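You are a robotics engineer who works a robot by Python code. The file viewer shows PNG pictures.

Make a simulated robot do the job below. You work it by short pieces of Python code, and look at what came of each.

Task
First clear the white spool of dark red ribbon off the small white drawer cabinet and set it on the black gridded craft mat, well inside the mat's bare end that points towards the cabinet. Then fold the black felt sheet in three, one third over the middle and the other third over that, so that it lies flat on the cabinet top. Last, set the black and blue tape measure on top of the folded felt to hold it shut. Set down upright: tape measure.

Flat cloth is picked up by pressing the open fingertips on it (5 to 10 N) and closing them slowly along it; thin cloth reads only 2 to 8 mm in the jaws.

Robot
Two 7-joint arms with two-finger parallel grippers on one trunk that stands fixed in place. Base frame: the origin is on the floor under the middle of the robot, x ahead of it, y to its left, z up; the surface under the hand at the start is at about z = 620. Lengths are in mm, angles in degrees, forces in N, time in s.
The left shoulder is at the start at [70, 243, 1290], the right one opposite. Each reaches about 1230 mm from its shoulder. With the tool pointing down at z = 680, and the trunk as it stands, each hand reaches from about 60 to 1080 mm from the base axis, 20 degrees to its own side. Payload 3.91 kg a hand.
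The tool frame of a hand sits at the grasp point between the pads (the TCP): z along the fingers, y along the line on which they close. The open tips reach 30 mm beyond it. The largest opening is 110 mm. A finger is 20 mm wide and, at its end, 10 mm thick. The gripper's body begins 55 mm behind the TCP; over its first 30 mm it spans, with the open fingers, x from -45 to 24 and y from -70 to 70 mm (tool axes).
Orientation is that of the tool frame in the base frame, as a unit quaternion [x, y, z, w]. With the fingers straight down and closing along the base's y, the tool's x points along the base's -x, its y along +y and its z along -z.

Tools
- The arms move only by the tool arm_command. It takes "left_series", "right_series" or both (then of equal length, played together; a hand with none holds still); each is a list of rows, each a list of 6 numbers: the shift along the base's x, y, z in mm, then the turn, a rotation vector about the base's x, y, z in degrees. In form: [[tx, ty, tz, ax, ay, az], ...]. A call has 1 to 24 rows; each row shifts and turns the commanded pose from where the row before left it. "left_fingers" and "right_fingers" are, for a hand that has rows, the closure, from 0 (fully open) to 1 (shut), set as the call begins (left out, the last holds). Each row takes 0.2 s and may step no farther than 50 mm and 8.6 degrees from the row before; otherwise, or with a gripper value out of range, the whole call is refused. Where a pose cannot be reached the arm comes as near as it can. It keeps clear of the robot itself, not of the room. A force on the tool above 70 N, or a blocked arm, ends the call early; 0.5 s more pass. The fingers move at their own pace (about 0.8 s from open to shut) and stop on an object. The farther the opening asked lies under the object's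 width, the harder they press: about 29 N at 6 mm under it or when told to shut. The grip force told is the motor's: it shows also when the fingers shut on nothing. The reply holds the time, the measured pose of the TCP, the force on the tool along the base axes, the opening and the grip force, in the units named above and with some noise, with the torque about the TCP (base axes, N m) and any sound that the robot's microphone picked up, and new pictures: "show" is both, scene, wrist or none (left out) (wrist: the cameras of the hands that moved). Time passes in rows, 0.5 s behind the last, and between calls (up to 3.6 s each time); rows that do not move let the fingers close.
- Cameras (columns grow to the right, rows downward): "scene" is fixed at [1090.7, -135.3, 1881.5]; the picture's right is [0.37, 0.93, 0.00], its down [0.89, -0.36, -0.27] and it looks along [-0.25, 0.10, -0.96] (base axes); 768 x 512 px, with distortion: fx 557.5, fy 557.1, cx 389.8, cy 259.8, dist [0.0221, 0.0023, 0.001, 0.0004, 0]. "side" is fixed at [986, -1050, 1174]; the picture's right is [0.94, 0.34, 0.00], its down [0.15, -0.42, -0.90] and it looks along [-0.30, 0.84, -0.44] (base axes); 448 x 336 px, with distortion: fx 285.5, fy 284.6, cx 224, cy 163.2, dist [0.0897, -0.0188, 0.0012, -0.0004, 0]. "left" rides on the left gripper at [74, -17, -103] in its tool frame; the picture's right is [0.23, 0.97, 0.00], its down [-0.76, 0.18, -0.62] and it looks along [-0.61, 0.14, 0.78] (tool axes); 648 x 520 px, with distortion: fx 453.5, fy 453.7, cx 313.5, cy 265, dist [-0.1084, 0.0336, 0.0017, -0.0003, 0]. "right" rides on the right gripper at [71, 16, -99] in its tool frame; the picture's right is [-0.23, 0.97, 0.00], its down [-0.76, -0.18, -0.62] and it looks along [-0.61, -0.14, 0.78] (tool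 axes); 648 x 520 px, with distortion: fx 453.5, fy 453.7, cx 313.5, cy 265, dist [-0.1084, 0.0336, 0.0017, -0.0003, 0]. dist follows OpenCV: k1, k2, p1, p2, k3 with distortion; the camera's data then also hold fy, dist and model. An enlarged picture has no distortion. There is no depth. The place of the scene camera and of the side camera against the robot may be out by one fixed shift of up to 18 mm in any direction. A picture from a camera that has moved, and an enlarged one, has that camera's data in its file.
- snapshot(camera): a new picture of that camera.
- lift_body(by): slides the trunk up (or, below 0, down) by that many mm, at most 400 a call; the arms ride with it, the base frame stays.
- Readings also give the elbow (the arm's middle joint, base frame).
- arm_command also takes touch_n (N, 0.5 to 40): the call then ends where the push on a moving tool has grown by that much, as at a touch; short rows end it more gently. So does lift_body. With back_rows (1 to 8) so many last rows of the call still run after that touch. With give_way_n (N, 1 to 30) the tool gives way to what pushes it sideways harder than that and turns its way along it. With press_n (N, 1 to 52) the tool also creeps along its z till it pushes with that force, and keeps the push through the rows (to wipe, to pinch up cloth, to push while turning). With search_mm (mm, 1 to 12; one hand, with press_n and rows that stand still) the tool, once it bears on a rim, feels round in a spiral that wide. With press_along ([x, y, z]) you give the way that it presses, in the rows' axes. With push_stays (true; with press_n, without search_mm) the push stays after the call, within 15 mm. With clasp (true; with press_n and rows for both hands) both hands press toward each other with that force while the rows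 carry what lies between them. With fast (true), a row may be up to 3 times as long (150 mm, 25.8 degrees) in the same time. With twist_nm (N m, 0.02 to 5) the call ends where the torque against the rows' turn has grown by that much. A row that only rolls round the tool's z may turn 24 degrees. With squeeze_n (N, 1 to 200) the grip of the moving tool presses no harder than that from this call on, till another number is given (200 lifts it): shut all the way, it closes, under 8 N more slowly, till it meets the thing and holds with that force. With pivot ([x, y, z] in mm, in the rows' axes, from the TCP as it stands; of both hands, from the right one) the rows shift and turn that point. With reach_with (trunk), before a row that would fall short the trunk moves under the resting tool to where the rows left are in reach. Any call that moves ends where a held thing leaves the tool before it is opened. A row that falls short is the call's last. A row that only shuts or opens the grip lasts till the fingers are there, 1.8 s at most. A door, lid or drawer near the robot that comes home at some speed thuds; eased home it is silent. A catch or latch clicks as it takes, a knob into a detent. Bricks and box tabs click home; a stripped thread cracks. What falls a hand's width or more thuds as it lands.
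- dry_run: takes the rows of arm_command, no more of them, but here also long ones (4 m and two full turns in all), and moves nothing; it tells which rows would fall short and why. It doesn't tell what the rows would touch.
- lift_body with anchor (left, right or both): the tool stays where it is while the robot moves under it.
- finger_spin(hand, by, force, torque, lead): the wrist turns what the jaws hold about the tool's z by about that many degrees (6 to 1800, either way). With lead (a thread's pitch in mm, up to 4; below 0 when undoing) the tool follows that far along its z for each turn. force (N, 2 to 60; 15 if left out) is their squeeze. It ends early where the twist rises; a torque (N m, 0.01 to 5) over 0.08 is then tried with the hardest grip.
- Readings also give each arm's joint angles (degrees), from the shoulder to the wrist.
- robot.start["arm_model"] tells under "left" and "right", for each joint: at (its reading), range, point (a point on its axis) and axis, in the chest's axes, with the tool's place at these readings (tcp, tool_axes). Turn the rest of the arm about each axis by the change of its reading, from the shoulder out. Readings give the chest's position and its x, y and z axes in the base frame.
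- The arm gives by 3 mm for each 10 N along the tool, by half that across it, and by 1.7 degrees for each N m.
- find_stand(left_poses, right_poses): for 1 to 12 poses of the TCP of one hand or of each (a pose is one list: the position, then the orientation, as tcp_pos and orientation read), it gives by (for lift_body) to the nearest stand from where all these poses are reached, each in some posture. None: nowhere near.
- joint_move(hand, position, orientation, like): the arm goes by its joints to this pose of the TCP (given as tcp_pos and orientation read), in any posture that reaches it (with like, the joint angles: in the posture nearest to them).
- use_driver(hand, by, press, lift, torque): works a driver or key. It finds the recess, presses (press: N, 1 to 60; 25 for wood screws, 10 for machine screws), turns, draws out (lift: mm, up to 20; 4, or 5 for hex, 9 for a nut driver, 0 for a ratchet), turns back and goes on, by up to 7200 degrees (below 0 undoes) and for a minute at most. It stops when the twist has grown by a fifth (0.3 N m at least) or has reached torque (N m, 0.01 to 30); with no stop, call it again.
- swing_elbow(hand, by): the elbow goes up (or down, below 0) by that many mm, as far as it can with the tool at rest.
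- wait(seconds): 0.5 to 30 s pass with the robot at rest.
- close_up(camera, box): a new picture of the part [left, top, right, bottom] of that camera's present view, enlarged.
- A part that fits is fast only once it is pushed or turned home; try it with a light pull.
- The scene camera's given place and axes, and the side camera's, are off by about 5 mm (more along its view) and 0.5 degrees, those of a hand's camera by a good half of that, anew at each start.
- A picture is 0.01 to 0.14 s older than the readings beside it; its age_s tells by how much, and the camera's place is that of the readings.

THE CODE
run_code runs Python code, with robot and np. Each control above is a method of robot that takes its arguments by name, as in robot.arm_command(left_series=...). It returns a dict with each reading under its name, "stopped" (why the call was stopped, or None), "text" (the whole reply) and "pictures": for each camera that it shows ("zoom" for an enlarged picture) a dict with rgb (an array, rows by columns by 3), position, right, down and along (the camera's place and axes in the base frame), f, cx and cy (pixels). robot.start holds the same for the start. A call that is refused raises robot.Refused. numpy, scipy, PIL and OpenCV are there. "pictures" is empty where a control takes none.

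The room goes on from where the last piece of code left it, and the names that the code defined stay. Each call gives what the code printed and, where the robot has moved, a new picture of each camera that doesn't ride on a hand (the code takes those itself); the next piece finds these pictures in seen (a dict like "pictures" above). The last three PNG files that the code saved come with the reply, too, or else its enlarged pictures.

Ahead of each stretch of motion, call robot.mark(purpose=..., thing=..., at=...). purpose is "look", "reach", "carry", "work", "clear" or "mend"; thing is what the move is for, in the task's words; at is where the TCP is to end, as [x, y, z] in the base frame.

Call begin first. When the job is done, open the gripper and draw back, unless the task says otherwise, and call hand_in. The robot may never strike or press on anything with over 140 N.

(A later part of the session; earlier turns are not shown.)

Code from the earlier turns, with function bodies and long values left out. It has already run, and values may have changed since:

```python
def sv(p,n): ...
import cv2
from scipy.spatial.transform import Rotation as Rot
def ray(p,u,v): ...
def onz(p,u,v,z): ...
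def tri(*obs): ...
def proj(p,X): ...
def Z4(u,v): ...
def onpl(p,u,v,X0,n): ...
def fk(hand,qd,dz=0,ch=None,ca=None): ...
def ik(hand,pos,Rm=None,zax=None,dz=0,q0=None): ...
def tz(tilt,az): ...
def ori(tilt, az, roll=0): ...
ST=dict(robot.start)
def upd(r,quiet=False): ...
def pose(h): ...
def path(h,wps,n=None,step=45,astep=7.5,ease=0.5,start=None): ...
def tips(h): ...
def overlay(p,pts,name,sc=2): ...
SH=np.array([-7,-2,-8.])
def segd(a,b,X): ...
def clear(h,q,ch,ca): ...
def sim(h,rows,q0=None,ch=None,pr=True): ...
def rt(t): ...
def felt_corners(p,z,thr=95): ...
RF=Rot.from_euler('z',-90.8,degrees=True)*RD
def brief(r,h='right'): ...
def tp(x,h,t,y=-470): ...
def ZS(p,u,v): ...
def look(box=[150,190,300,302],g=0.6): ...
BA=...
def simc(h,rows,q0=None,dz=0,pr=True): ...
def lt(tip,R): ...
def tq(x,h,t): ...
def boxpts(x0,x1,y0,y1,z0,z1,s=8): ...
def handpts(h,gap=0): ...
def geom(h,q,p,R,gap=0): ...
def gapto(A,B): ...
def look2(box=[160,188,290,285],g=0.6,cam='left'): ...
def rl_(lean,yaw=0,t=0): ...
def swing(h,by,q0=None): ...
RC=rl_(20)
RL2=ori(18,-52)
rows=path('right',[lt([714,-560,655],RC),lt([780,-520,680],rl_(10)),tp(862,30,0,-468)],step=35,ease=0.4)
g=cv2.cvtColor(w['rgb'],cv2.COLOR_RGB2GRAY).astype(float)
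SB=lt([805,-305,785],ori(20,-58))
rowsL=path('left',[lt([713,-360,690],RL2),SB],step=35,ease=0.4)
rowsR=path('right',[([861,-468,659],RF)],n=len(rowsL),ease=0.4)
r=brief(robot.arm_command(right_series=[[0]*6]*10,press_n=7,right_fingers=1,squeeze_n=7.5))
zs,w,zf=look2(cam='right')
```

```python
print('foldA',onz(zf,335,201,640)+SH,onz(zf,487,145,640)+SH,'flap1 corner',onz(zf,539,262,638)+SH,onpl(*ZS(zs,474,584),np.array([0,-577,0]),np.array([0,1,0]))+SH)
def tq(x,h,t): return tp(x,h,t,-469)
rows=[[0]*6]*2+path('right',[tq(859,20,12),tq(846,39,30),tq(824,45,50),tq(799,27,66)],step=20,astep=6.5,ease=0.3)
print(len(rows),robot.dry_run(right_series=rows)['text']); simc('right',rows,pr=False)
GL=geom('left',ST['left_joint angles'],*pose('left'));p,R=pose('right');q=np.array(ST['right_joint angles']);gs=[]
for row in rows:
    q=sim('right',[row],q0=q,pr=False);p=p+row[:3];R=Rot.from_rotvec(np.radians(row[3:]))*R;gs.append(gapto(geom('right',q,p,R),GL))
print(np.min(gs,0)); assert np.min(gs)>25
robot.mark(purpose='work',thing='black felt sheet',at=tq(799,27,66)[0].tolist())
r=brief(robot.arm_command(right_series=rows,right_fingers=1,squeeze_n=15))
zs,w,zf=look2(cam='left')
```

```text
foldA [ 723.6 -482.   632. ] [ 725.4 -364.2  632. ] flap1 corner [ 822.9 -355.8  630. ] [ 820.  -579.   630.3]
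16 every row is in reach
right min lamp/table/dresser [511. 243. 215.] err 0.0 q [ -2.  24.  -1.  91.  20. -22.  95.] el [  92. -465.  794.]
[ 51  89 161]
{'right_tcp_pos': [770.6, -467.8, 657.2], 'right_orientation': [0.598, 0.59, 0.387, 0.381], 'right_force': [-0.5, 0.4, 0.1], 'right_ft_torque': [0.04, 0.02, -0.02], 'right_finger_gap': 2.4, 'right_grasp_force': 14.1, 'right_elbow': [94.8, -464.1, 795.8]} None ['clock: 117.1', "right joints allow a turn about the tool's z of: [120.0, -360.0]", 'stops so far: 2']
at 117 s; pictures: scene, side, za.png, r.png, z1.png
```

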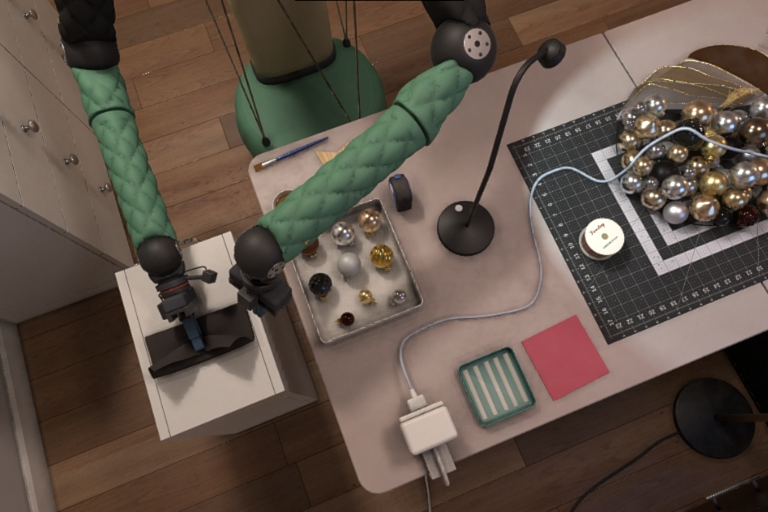

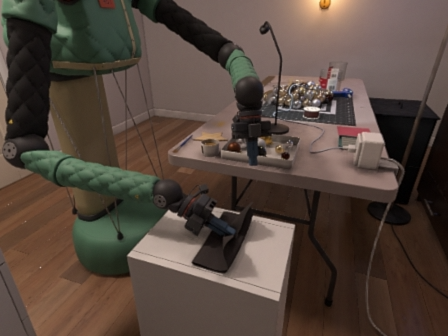

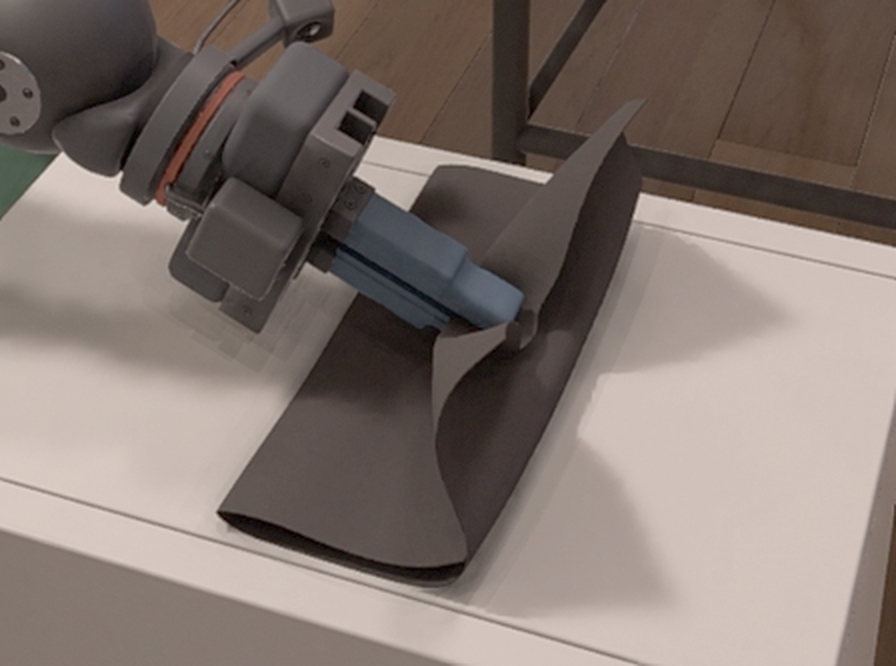

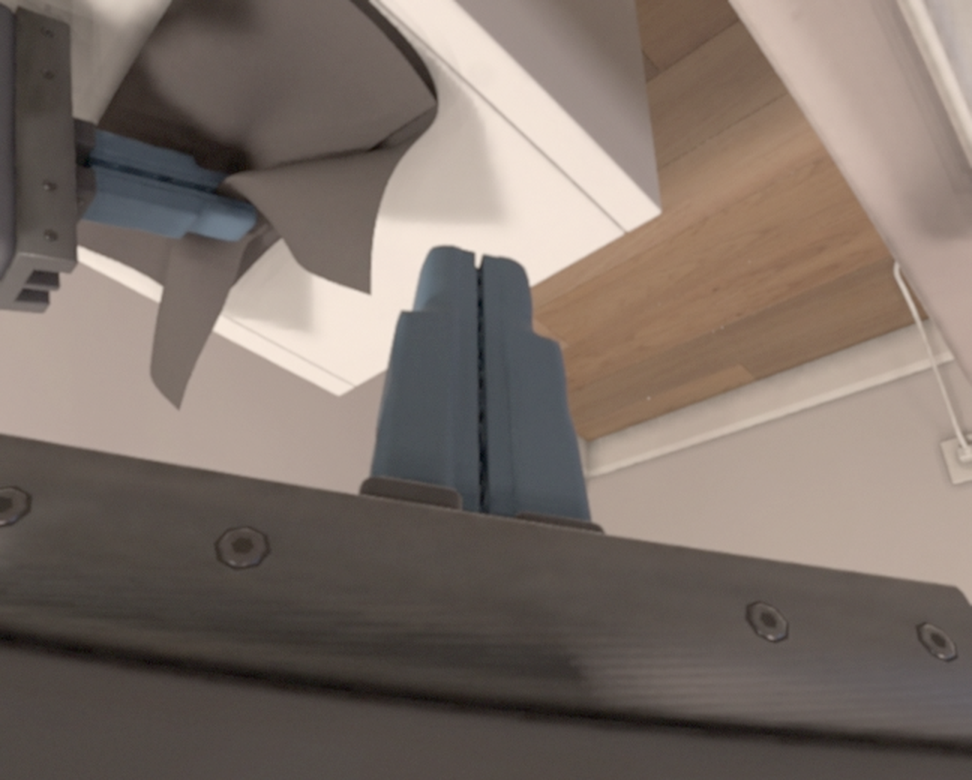

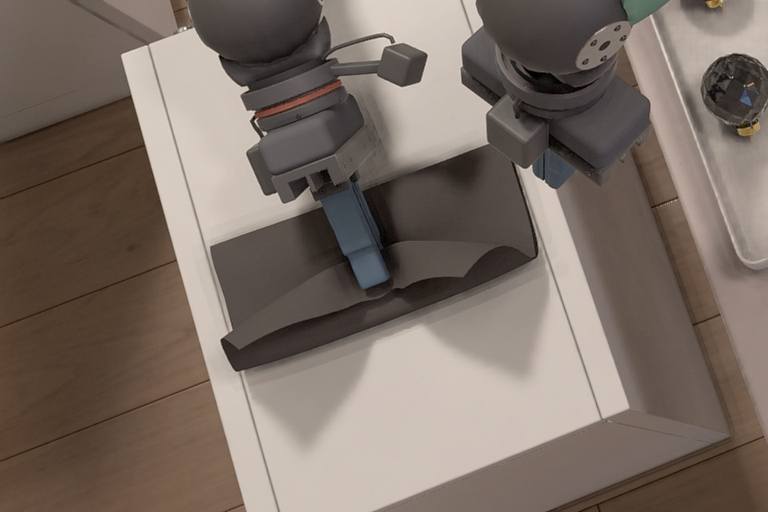

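```python
print('foldA',onz(zf,211,246,640)+SH,onz(zf,487,145,640)+SH)
for uv in [(237,370),(310,349),(390,321),(470,288),(536,258)]: print('foldB',onz(zf,*uv,638)+SH)
print('corner L',tri((zf,465,277),ZS(zs,645,98),(w,370/1.5,293/1.5)),'corner R',tri((zf,239,349),(w,179/1.5,408/1.5)))
GR=geom('right',ST['right_joint angles'],*pose('right'))
for y in (-405,-425):
  for tilt,az in ((15,-60),(15,-90),(22,-75),(22,-90),(22,-110),(28,-90)):
    w_=lt([815,y,627],ori(tilt,az));rows=path('left',[w_],step=49)
    print(y,tilt,az,end=' ');q=simc('left',rows,pr=False);print('    gap',gapto(geom('left',q,*w_),GR),robot.dry_run(left_series=rows)['text'][:150])
```

```text
foldA [ 721.6 -576.3  632. ] [ 725.4 -364.2  632. ]
foldB [ 815.4 -583.3  630. ]
foldB [ 820.7 -530.   630. ]
foldB [ 823.1 -470.2  630. ]
foldB [ 822.1 -408.8  630. ]
foldB [ 819.3 -356.9  630. ]
corner L (array([ 833.8, -390.1,  719.6]), [3.9, 2.8, 5.2]) corner R (array([ 823. , -550.9,  712.3]), [2.5, 2.5])
-405 15 -60 left min lamp/table/dresser [ 96. 121. 674.] err 0.0 q [ 56. -22. -84.  29.  59. -57.  -7.] el [ 478.    6. 1022.]
    gap [23, 90, 139] every row is in reach
-405 15 -90 left min lamp/table/dresser [ 93. 125. 679.] err 6.7 q [ 59. -23. -89.  23.  77. -57. -44.] el [ 483.   -5. 1041.]
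    gap [40, 108, 166] left hand would fall short: row 7 (row 7: joint 2 at its end (1 is at the shoulder); short by 14.0 mm and 2.0 degrees; the last pose is in reach with 
-405 22 -75 left min lamp/table/dresser [ 96.  98. 705.] err 0.0 q [ 55. -18. -82.  34.  65. -52. -25.] el [ 485.   41. 1007.]
    gap [36, 93, 157] every row is in reach
-405 22 -90 left min lamp/table/dresser [ 93. 105. 692.] err 0.0 q [ 56. -21. -79.  26.  72. -55. -49.] el [ 480.   13. 1021.]
    gap [44, 109, 175] every row is in reach
-405 22 -110 left min lamp/table/dresser [ 89. 114. 691.] err 14.3 q [ 59. -23. -90.  20.  91. -58. -73.] el [ 485.   -5. 1045.]
    gap [48, 129, 195] left hand would fall short: row 9, 10, 11 (row 9: joint 2 at its end (1 is at the shoulder); short by 3.0 mm and 1.0 degrees; the last pose is in reac
-405 28 -90 left min lamp/table/dresser [ 93.  86. 713.] err 0.0 q [ 54. -18. -77.  30.  75. -52. -51.] el [ 483.   40. 1004.]
    gap [45, 110, 183] every row is in reach
-425 15 -60 left min lamp/table/dresser [ 97. 132. 665.] err 8.8 q [ 58. -23. -90.  28.  65. -54.  -5.] el [ 479.   -5. 1034.]
    gap [14, 81, 131] left hand would fall short: row 6 (row 6: joint 2 at its end (1 is at the shoulder); short by 17.0 mm and 1.0 degrees; the last pose is in reach with 
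-425 15 -90 left min lamp/table/dresser [ 94. 131. 675.] err 18.8 q [ 59. -23. -90.  25.  76. -56. -42.] el [ 483.   -5. 1041.]
    gap [23, 97, 157] left hand would fall short: row 6, 7 (row 6: joint 2 at its end (1 is at the shoulder); short by 12.0 mm and 2.0 degrees; the last pose is in reach wi
-425 22 -75 left min lamp/table/dresser [ 96. 110. 676.] err 0.0 q [ 55. -22. -81.  27.  66. -51. -28.] el [ 474.    6. 1018.]
    gap [21, 89, 146] every row is in reach
-425 22 -90 left min lamp/table/dresser [ 94. 116. 679.] err 6.6 q [ 58. -23. -89.  23.  83. -52. -49.] el [ 480.   -5. 1037.]
    gap [25, 104, 165] left hand would fall short: row 7 (row 7: joint 2 at its end (1 is at the shoulder); short by 14.0 mm and 2.0 degrees; the last pose is in reach with 
-425 22 -110 left min lamp/table/dresser [ 90. 119. 686.] err 25.5 q [ 59. -23. -90.  21.  90. -57. -71.] el [ 485.   -5. 1044.]
    gap [29, 117, 186] left hand would fall short: row 9, 10, 11 (row 9: joint 2 at its end (1 is at the shoulder); short by 15.0 mm and 4.0 degrees; the last pose is in rea
-425 28 -90 left min lamp/table/dresser [ 94.  97. 682.] err 0.0 q [ 55. -22. -76.  23.  76. -51. -55.] el [ 472.    2. 1019.]
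    gap [26, 103, 172] left hand would fall short: row 7 (row 7: joint 2 at its end (1 is at the shoulder); short by 5.0 mm and 1.0 degrees; the last pose is in reach with t
at 117 s; pictures: scene, side
```

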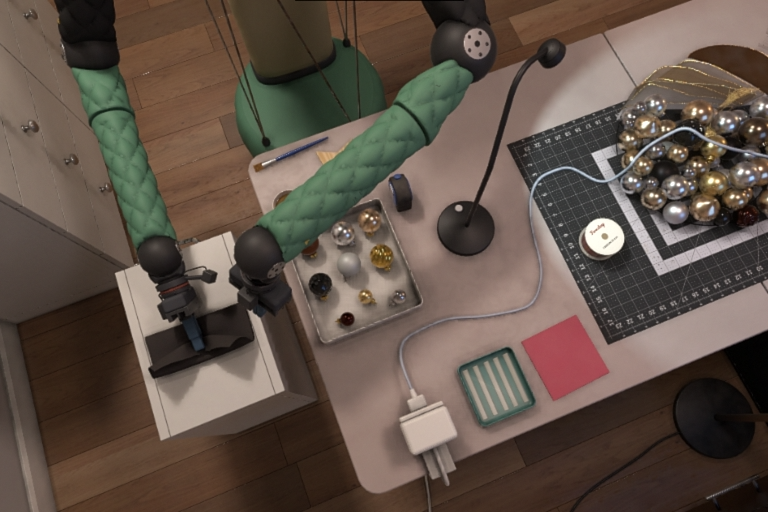

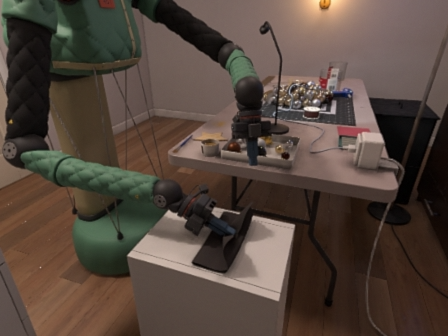

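```python
def chk(rows):
    p,R=pose('left');q=np.array(ST['left_joint angles']);ch=np.array(ST['chest position']);ca=np.array(ST['chest axes']).T
    for row in rows:
        q=sim('left',[row],q0=q,pr=False);p=p+row[:3];R=Rot.from_rotvec(np.radians(row[3:]))*R
        P,_=fk('left',q,ch=ch,ca=ca);H=R.apply(handpts('left'))+p
        print((p+30*R.as_matrix()[:,2]).round(0),gapto(geom('left',q,p,R),GR),'bau',round(segd(P[4],P[5],BA).min()-25),'lamp',min(clear('left',q,ch,ca)[0]),'wing',round(np.linalg.norm(H-[830,-390,714],axis=1).min()),'hand-table',round((H[:,2]-np.where(H[:,1]>-235,795,621)).min()),q[[1,3]].round(0))
RLq=ori(26,-70)
wp=[lt([846,-365,715],ori(25,-66)),lt([848,-395,664],RLq),lt([822,-416,653],RLq)]
rows=path('left',wp,step=25,ease=0.3);chk(rows+[[0,0,-26,0,0,0]])
print(robot.dry_run(left_series=rows+[[0,0,-26,0,0,0]])['text'])
```

```text
[ 812. -312.  775.] [120, 194, 271] bau 203 lamp 92 wing 94 hand-table 59 [ 0. 69.]
[ 821. -321.  767.] [120, 190, 265] bau 197 lamp 100 wing 80 hand-table 49 [-1. 66.]
[ 829. -332.  756.] [121, 186, 258] bau 186 lamp 111 wing 64 hand-table 36 [-3. 63.]
[ 838. -344.  742.] [114, 181, 249] bau 173 lamp 124 wing 45 hand-table 20 [-5. 59.]
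[ 844. -357.  726.] [102, 174, 238] bau 159 lamp 135 wing 26 hand-table 1 [-7. 54.]
[ 847. -370.  708.] [89, 166, 225] bau 144 lamp 149 wing 11 hand-table -11 [-9. 50.]
[ 848. -380.  686.] [78, 155, 211] bau 129 lamp 166 wing 8 hand-table -8 [-11.  45.]
[ 848. -390.  669.] [67, 140, 200] bau 119 lamp 183 wing 5 hand-table 44 [-14.  40.]
[ 846. -400.  660.] [57, 130, 191] bau 116 lamp 196 wing 4 hand-table 35 [-15.  37.]
[ 835. -408.  656.] [43, 117, 176] bau 112 lamp 203 wing 3 hand-table 30 [-16.  37.]
[ 822. -416.  653.] [30, 106, 161] bau 110 lamp 208 wing 6 hand-table 28 [-16.  39.]
[ 822. -416.  627.] [32, 86, 151] bau 92 lamp 223 wing 3 hand-table 2 [-18.  34.]
every row is in reach
at 117 s; pictures: scene, side
```

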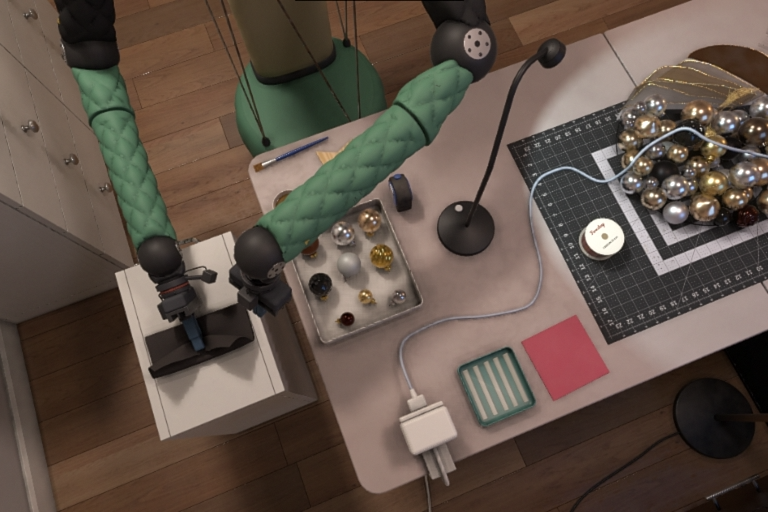

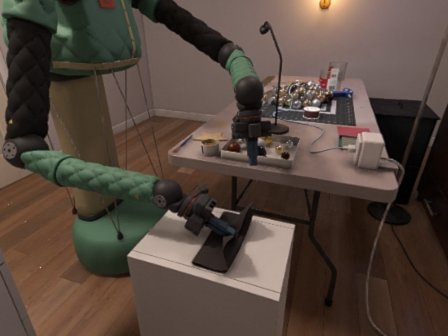

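```python
wp=[lt([850,-372,748],ori(20,-60)),lt([858,-392,700],ori(23,-62)),lt([853,-402,662],ori(25,-66)),lt([822,-416,653],RLq)]
rows=path('left',wp,step=25,ease=0.3);chk(rows+[[0,0,-26,0,0,0]])
t=robot.dry_run(left_series=rows+[[0,0,-26,0,0,0]])['text'];print(t)
```

```text
[ 813. -316.  781.] [121, 194, 272] bau 209 lamp 92 wing 95 hand-table 66 [-1. 69.]
[ 823. -329.  778.] [122, 191, 268] bau 210 lamp 101 wing 83 hand-table 63 [-3. 65.]
[ 832. -343.  772.] [125, 186, 262] bau 206 lamp 115 wing 69 hand-table 57 [-5. 61.]
[ 842. -357.  763.] [121, 181, 254] bau 200 lamp 132 wing 55 hand-table 66 [-7. 56.]
[ 849. -370.  751.] [116, 175, 245] bau 193 lamp 149 wing 40 hand-table 126 [-10.  52.]
[ 854. -380.  734.] [109, 169, 233] bau 180 lamp 162 wing 22 hand-table 110 [-12.  48.]
[ 857. -389.  711.] [93, 162, 219] bau 162 lamp 176 wing 12 hand-table 86 [-14.  43.]
[ 858. -395.  689.] [77, 155, 205] bau 144 lamp 189 wing 11 hand-table 64 [-15.  39.]
[ 855. -399.  668.] [64, 137, 194] bau 127 lamp 200 wing 6 hand-table 43 [-16.  36.]
[ 850. -404.  659.] [56, 127, 186] bau 119 lamp 207 wing 4 hand-table 34 [-17.  34.]
[ 837. -410.  655.] [43, 116, 174] bau 113 lamp 208 wing 6 hand-table 29 [-17.  36.]
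[ 822. -416.  653.] [30, 105, 161] bau 109 lamp 209 wing 6 hand-table 28 [-16.  39.]
[ 822. -416.  627.] [32, 86, 151] bau 92 lamp 223 wing 3 hand-table 2 [-18.  34.]
every row is in reach
at 117 s; pictures: scene, side
```

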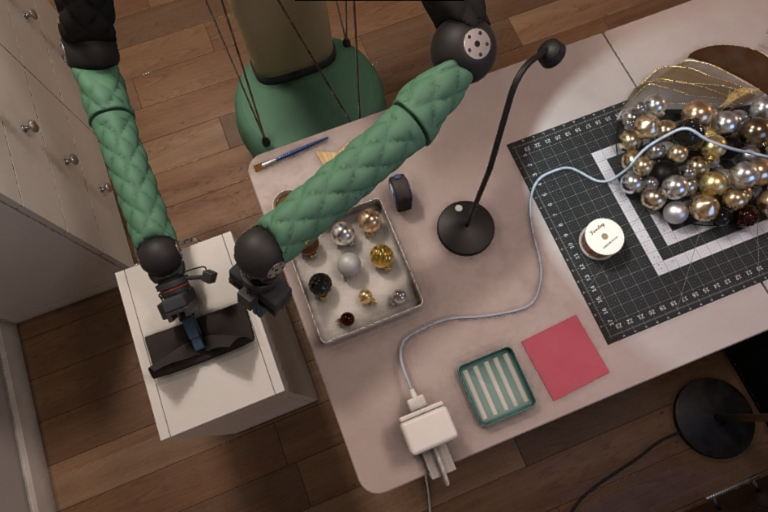

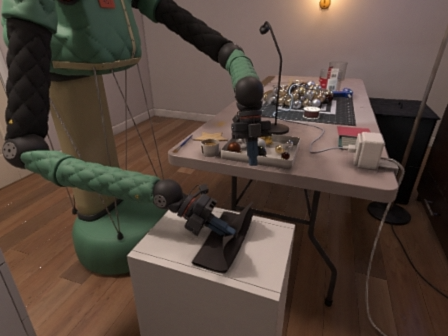

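```python
robot.mark(purpose='work',thing='black felt sheet',at=lt([822,-416,627],RLq)[0].tolist())
r=brief(robot.arm_command(left_series=rows),'left')
zs,w,zf=look2(cam='left')
```

```text
{'left_tcp_pos': [817.2, -402.2, 681.6], 'left_orientation': [0.559, 0.799, -0.126, 0.182], 'left_force': [0.5, -0.1, 0.3], 'left_ft_torque': [-0.02, -0.02, -0.04], 'left_finger_gap': 0.0, 'left_grasp_force': 0.2, 'left_elbow': [496.7, 64.0, 1005.3]} None ['clock: 120.7', "left joints allow a turn about the tool's z of: [150.0, -160.0]", 'stops so far: 2']
at 121 s; pictures: scene, side, za.png, r.png, z1.png
```

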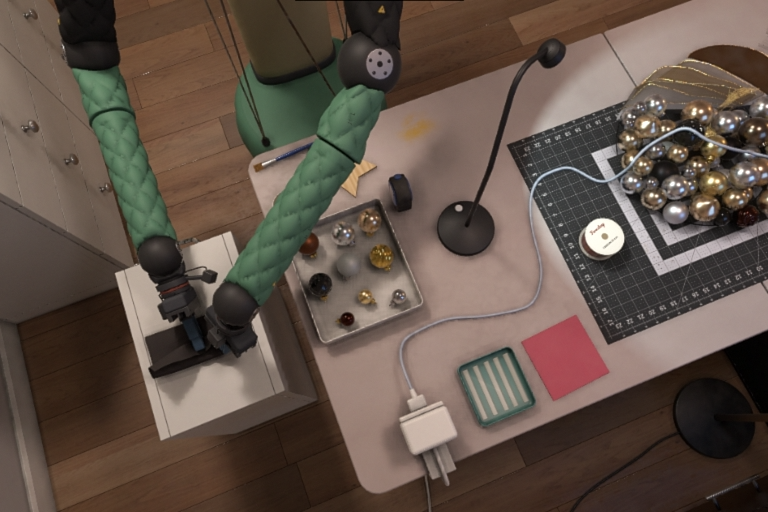

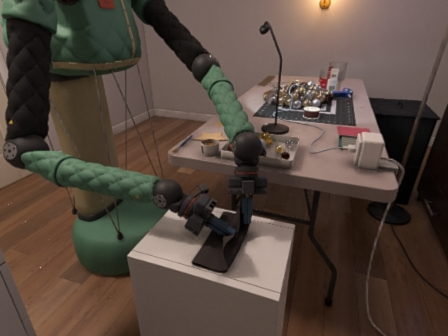

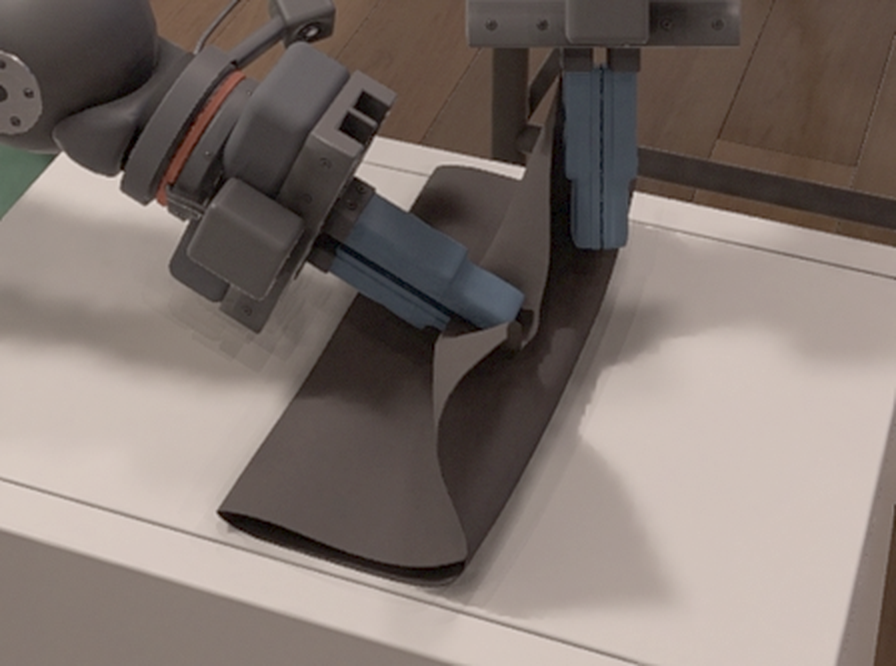

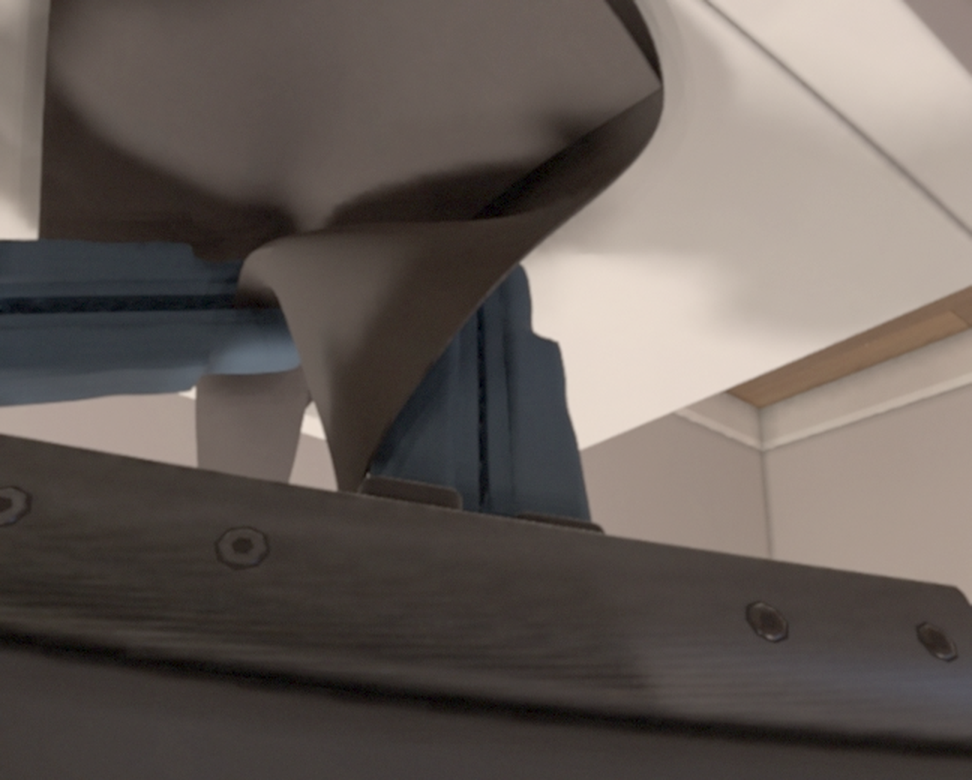

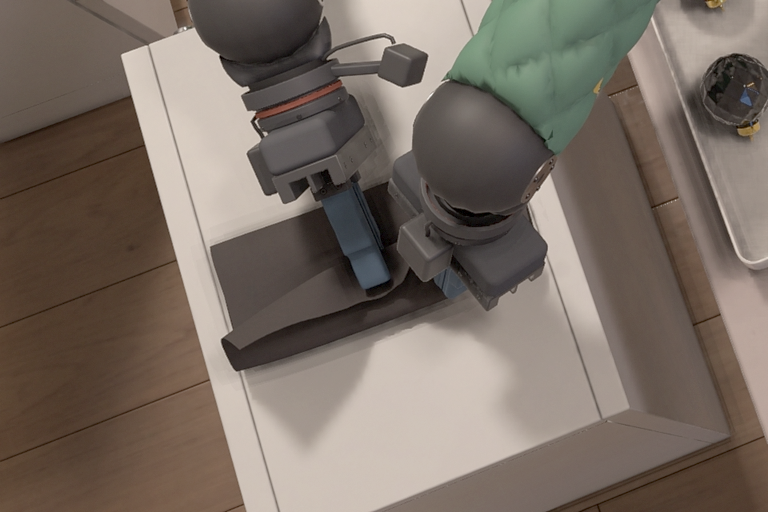

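```python
r=brief(robot.arm_command(left_series=[[-6,-1.5,-1.5,0,0,0],[-5,-1.5,-3,0,0,0],[0,-1,-6,0,0,0],[1,0,-6,0,0,0]]+[[0.5,0,-2.5,0,0,0]]*7,touch_n=5),'left')
assert r['stopped'] and r['left_tcp_pos'][2]<662
r=brief(robot.arm_command(left_series=[[0]*6]*4,press_n=12,press_along=[0,0,-1],push_stays=True),'left')
zs,w,zf=look2(cam='left')
```

```text
{'left_tcp_pos': [809.0, -406.9, 658.1], 'left_orientation': [0.558, 0.8, -0.127, 0.181], 'left_force': [0.1, -0.6, 0.2], 'left_ft_torque': [-0.03, -0.01, -0.02], 'left_finger_gap': 0.0, 'left_grasp_force': 0.0, 'left_elbow': [483.7, 51.6, 994.5]} stopped in row 9 (left hand): the force on the tool changed by as much as was asked; the commanded pose now lies on the row's line, as far along as the tool got ['clock: 123.1', "left joints allow a turn about the tool's z of: [150.0, -120.0]", 'stops so far: 2', "stopped in row 9 (left hand): the force on the tool changed by as much as was asked; the commanded pose now lies on the row's line, as far along as the tool got"]
{'left_tcp_pos': [809.1, -406.8, 655.1], 'left_orientation': [0.559, 0.798, -0.129, 0.185], 'left_force': [-1.0, -1.0, 11.7], 'left_mean force': [-0.5, -1.38, 6.58], 'left_still pressing with': 12, 'left_ft_torque': [-0.11, -0.02, -0.02], 'left_finger_gap': 0.0, 'left_grasp_force': 0.0, 'left_elbow': [480.3, 43.9, 995.2]} None ['clock: 124.1', "left joints allow a turn about the tool's z of: [150.0, -100.0]", 'stops so far: 2']
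at 124 s; pictures: scene, side, za.png, r.png, z1.png
```

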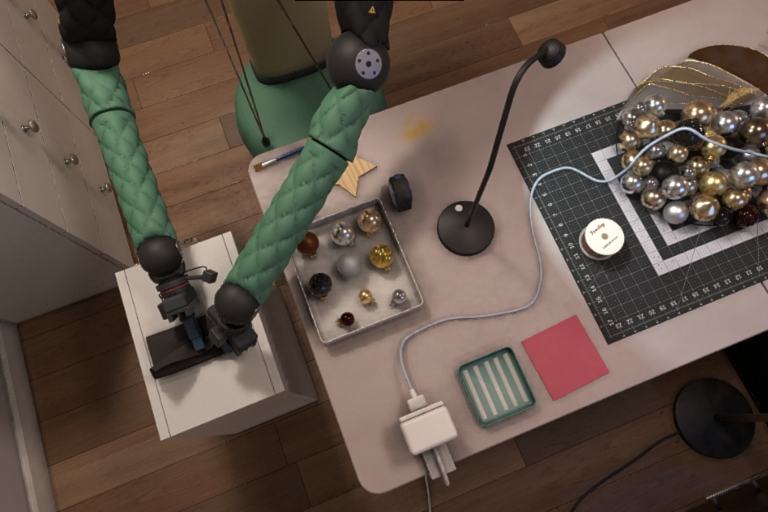

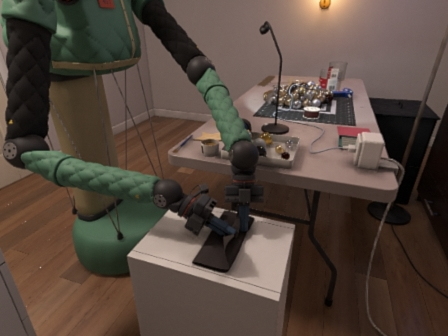

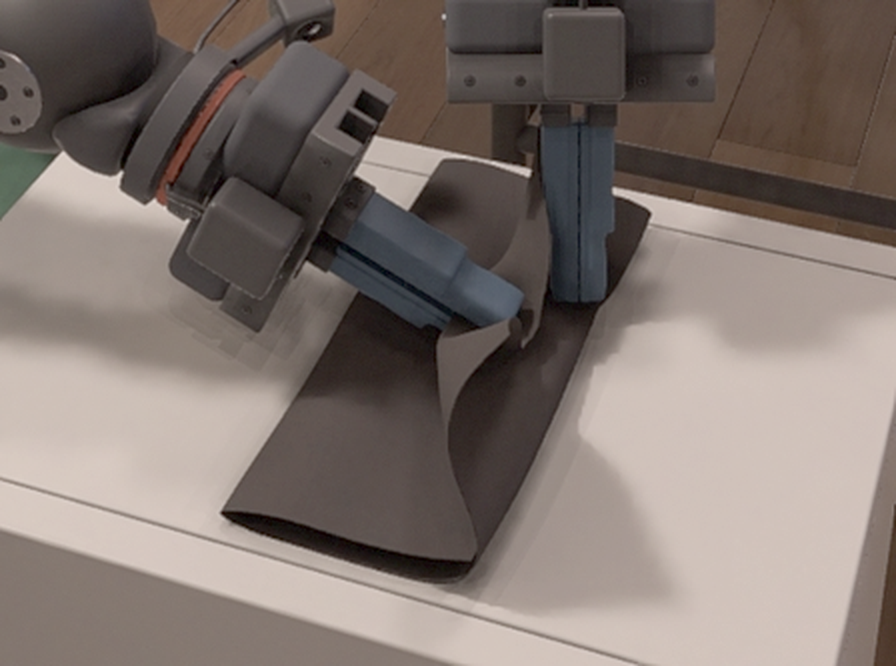

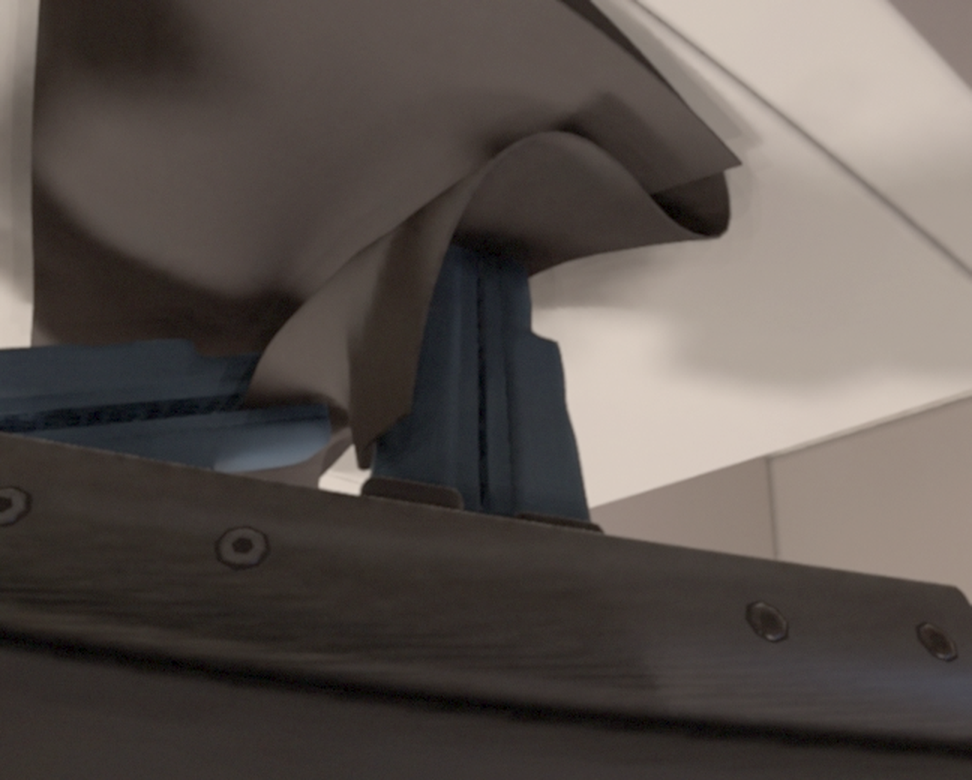

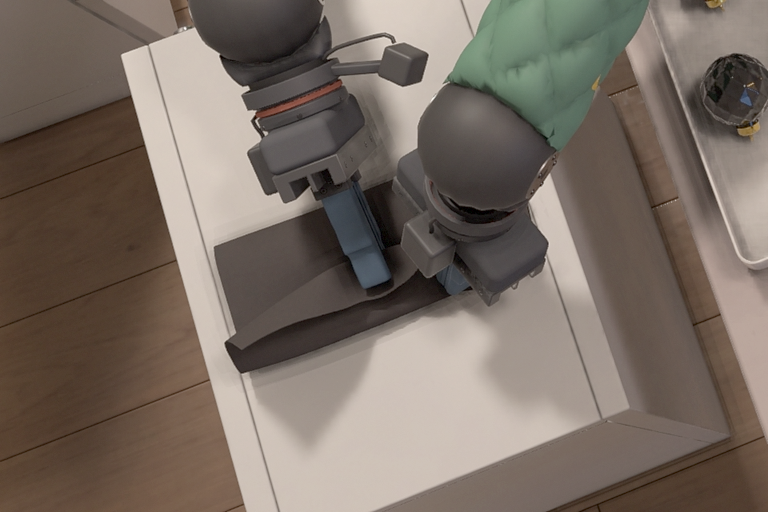

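```python
rows=[[0]*6]*2+path('right',[tq(760,30,65),tp(712,42,58,-478),tp(700,85,42,-500)],step=25,ease=0.3)
print(len(rows),robot.dry_run(right_series=rows)['text']); simc('right',rows,pr=False)
robot.mark(purpose='clear',thing='black felt sheet',at=tp(700,85,42,-500)[0].tolist())
r=brief(robot.arm_command(right_series=rows,right_fingers=0.88));print(ST['left_force'],ST['left_tcp_pos'])
zs,w,zf=look2()
```

```text
11 every row is in reach
right min lamp/table/dresser [524. 245. 168.] err 0.0 q [ -7.  34.   2. 107.  28. -56. 100.] el [  49. -547.  840.]
{'right_tcp_pos': [680.2, -502.8, 728.1], 'right_orientation': [0.665, 0.655, 0.255, 0.252], 'right_force': [-0.3, 0.5, -0.8], 'right_ft_torque': [-0.04, -0.03, 0.02], 'right_finger_gap': 13.2, 'right_grasp_force': 0.0, 'right_elbow': [53.2, -545.5, 842.6]} None ['clock: 127.6', "right joints allow a turn about the tool's z of: [120.0, -360.0]", 'stops so far: 2']
[-3.1, -0.7, 12.6] [809.3, -406.7, 655.1]
at 128 s; pictures: scene, side, za.png, r.png, z1.png
```

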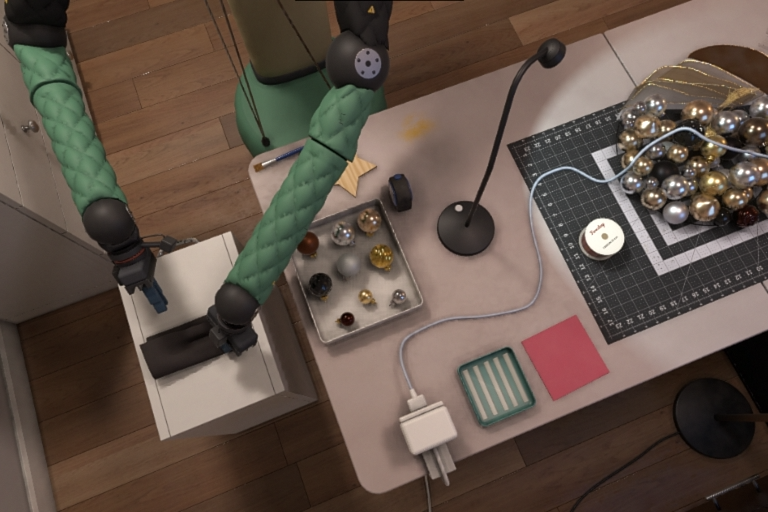

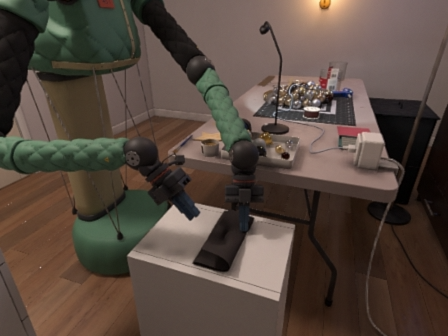

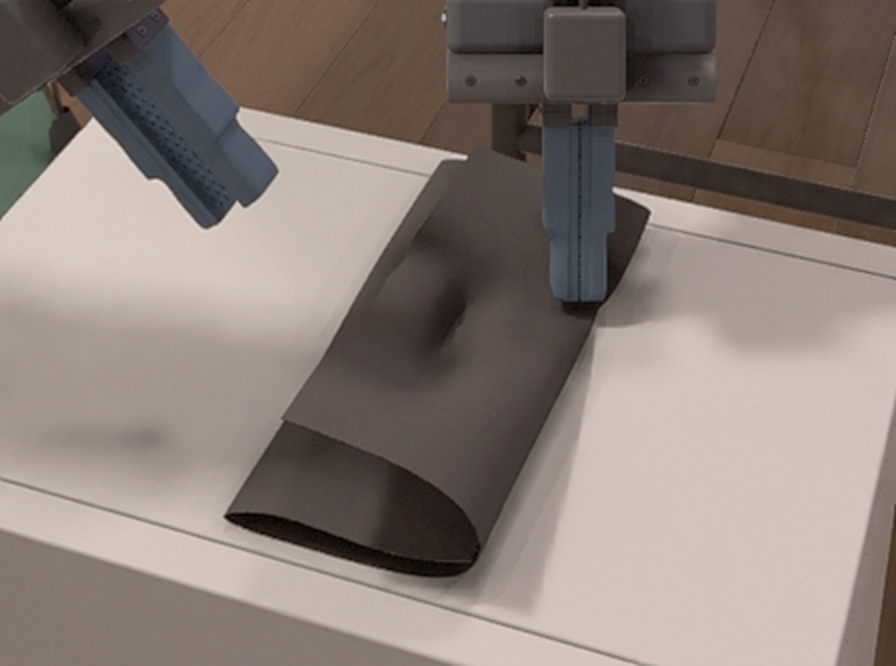

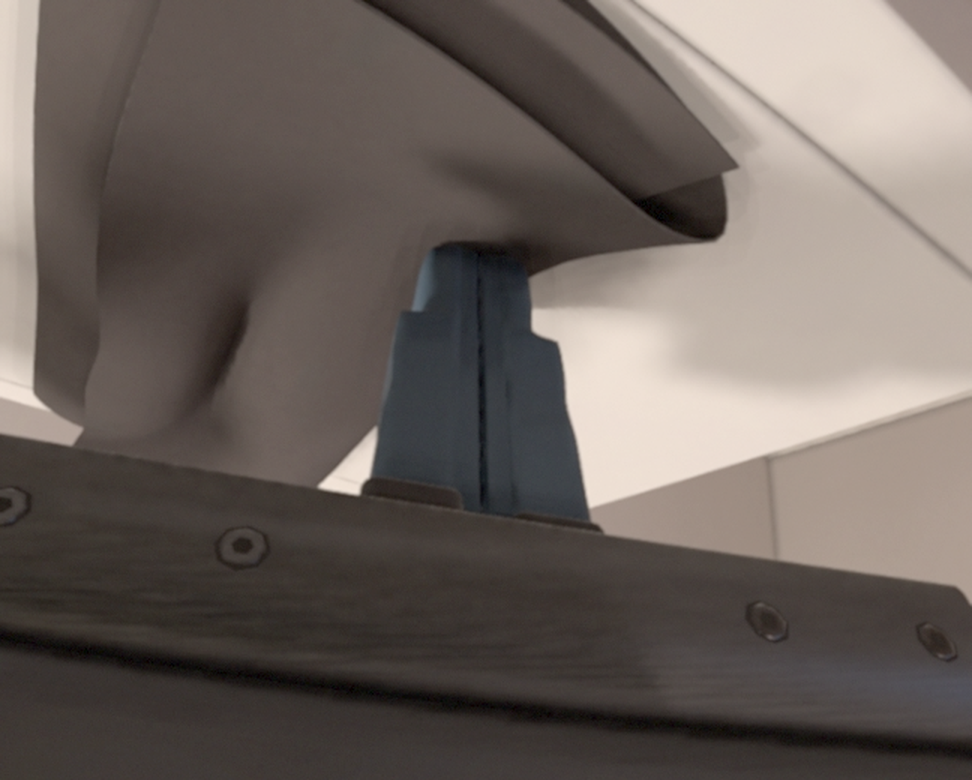

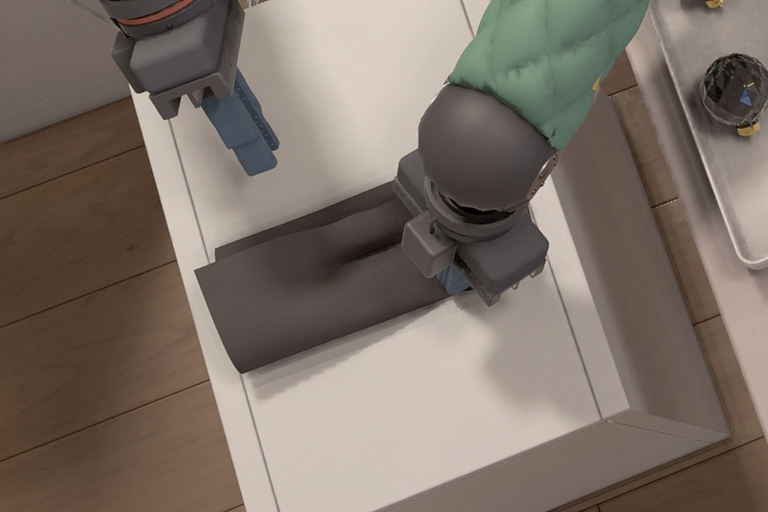

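```python
for uv in [(240,373),(310,349),(380,324),(445,300)]: print('foldB',onz(zf,*uv,638)+SH)
print('foldA',onz(zf,216,249,640)+SH,onz(zf,390,182,640)+SH,'flap2 corner',tri((zf,195,270),ZS(zs,282,419))[0]+SH)
GL=geom('left',ST['left_joint angles'],*pose('left'))
for y in (-455,-465,-475):
    rows=path('right',[lt([775,-495,700],rl_(14,0,16)),lt([820,y-3,675],RC),lt([822,y,655],RC)],step=30,ease=0.4)
    p,R=pose('right');q=np.array(ST['right_joint angles']);gs=[]
    for row in rows+[[0,0,-27,0,0,0]]:
        q=sim('right',[row],q0=q,pr=False);p=p+row[:3];R=Rot.from_rotvec(np.radians(row[3:]))*R;gs.append(gapto(geom('right',q,p,R),GL))
    print(y,np.min(gs,0),robot.dry_run(right_series=rows+[[0,0,-27,0,0,0],[0,-50,0,0,0,0],[0,-50,0,0,0,0]])['text']);simc('right',rows+[[0,0,-27,0,0,0],[0,-50,0,0,0,0],[0,-50,0,0,0,0]],pr=False)
```

```text
foldB [ 818.3 -581.8  630. ]
foldB [ 820.7 -530.   630. ]
foldB [ 822.5 -477.6  630. ]
foldB [ 823.6 -428.4  630. ]
foldA [ 725.1 -573.5  632. ] [ 725.1 -439.9  632. ] flap2 corner [ 747.5 -574.9  678.4]
-455 [  5  34 102] every row is in reach
right min lamp/table/dresser [544. 306. 151.] err 0.0 q [ 30.  33. -12.  56.  54. -89.  81.] el [ 329. -529.  910.]
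-465 [ 13  42 112] every row is in reach
right min lamp/table/dresser [554. 314. 152.] err 0.0 q [ 30.  33. -12.  55.  54. -89.  80.] el [ 331. -531.  913.]
-475 [ 21  48 121] every row is in reach
right min lamp/table/dresser [564. 315. 152.] err 0.0 q [ 31.  33. -12.  54.  54. -89.  79.] el [ 333. -533.  916.]
at 128 s; pictures: scene, side
```

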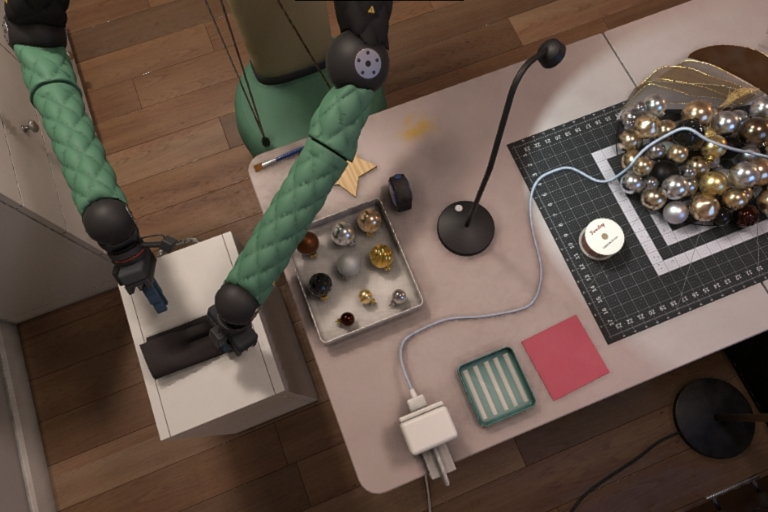

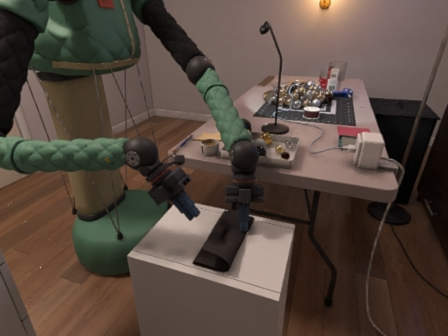

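```python
RC2=rl_(23)
rows=path('right',[lt([775,-495,700],rl_(15,0,16)),lt([818,-477,675],RC2),lt([820,-473,655],RC2)],step=30,ease=0.4)
p,R=pose('right');q=np.array(ST['right_joint angles']);gs=[]
for row in rows+[[0,0,-27,0,0,0]]:
    q=sim('right',[row],q0=q,pr=False);p=p+row[:3];R=Rot.from_rotvec(np.radians(row[3:]))*R;gs.append(gapto(geom('right',q,p,R),GL))
print(np.min(gs,0));assert np.min(gs)>18
robot.mark(purpose='work',thing='black felt sheet',at=lt([820,-563,627],RC2)[0].tolist())
r=brief(robot.arm_command(right_series=rows,right_fingers=1))
r=brief(robot.arm_command(right_series=[[0,0,-7,0,0,0]]*2+[[0,0,-2.5,0,0,0]]*8,touch_n=4))
assert r['stopped'] and r['right_tcp_pos'][2]<662
zs,w,zf=look2(cam='right')
```

```text
[ 27  52 129]
{'right_tcp_pos': [821.0, -483.3, 681.6], 'right_orientation': [0.696, 0.69, 0.139, -0.143], 'right_force': [0.1, 0.8, 0.4], 'right_ft_torque': [-0.02, -0.04, -0.01], 'right_finger_gap': 0.4, 'right_grasp_force': 0.0, 'right_elbow': [319.6, -513.0, 890.2]} None ['clock: 130.3', "right joints allow a turn about the tool's z of: [140.0, -260.0]", 'stops so far: 2']
{'right_tcp_pos': [819.8, -482.4, 653.9], 'right_orientation': [0.696, 0.69, 0.138, -0.143], 'right_force': [-0.8, 0.3, 0.8], 'right_ft_torque': [-0.02, 0.04, 0.0], 'right_finger_gap': 0.5, 'right_grasp_force': 0.1, 'right_elbow': [316.3, -507.2, 887.8]} stopped in row 10 (right hand): the force on the tool changed by as much as was asked; the commanded pose now lies on the row's line, as far along as the tool got ['clock: 132.9', "right joints allow a turn about the tool's z of: [130.0, -260.0]", 'stops so far: 2', "stopped in row 10 (right hand): the force on the tool changed by as much as was asked; the commanded pose now lies on the row's line, as far along as the tool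 got"]
at 133 s; pictures: scene, side, za.png, r.png, z1.png
```

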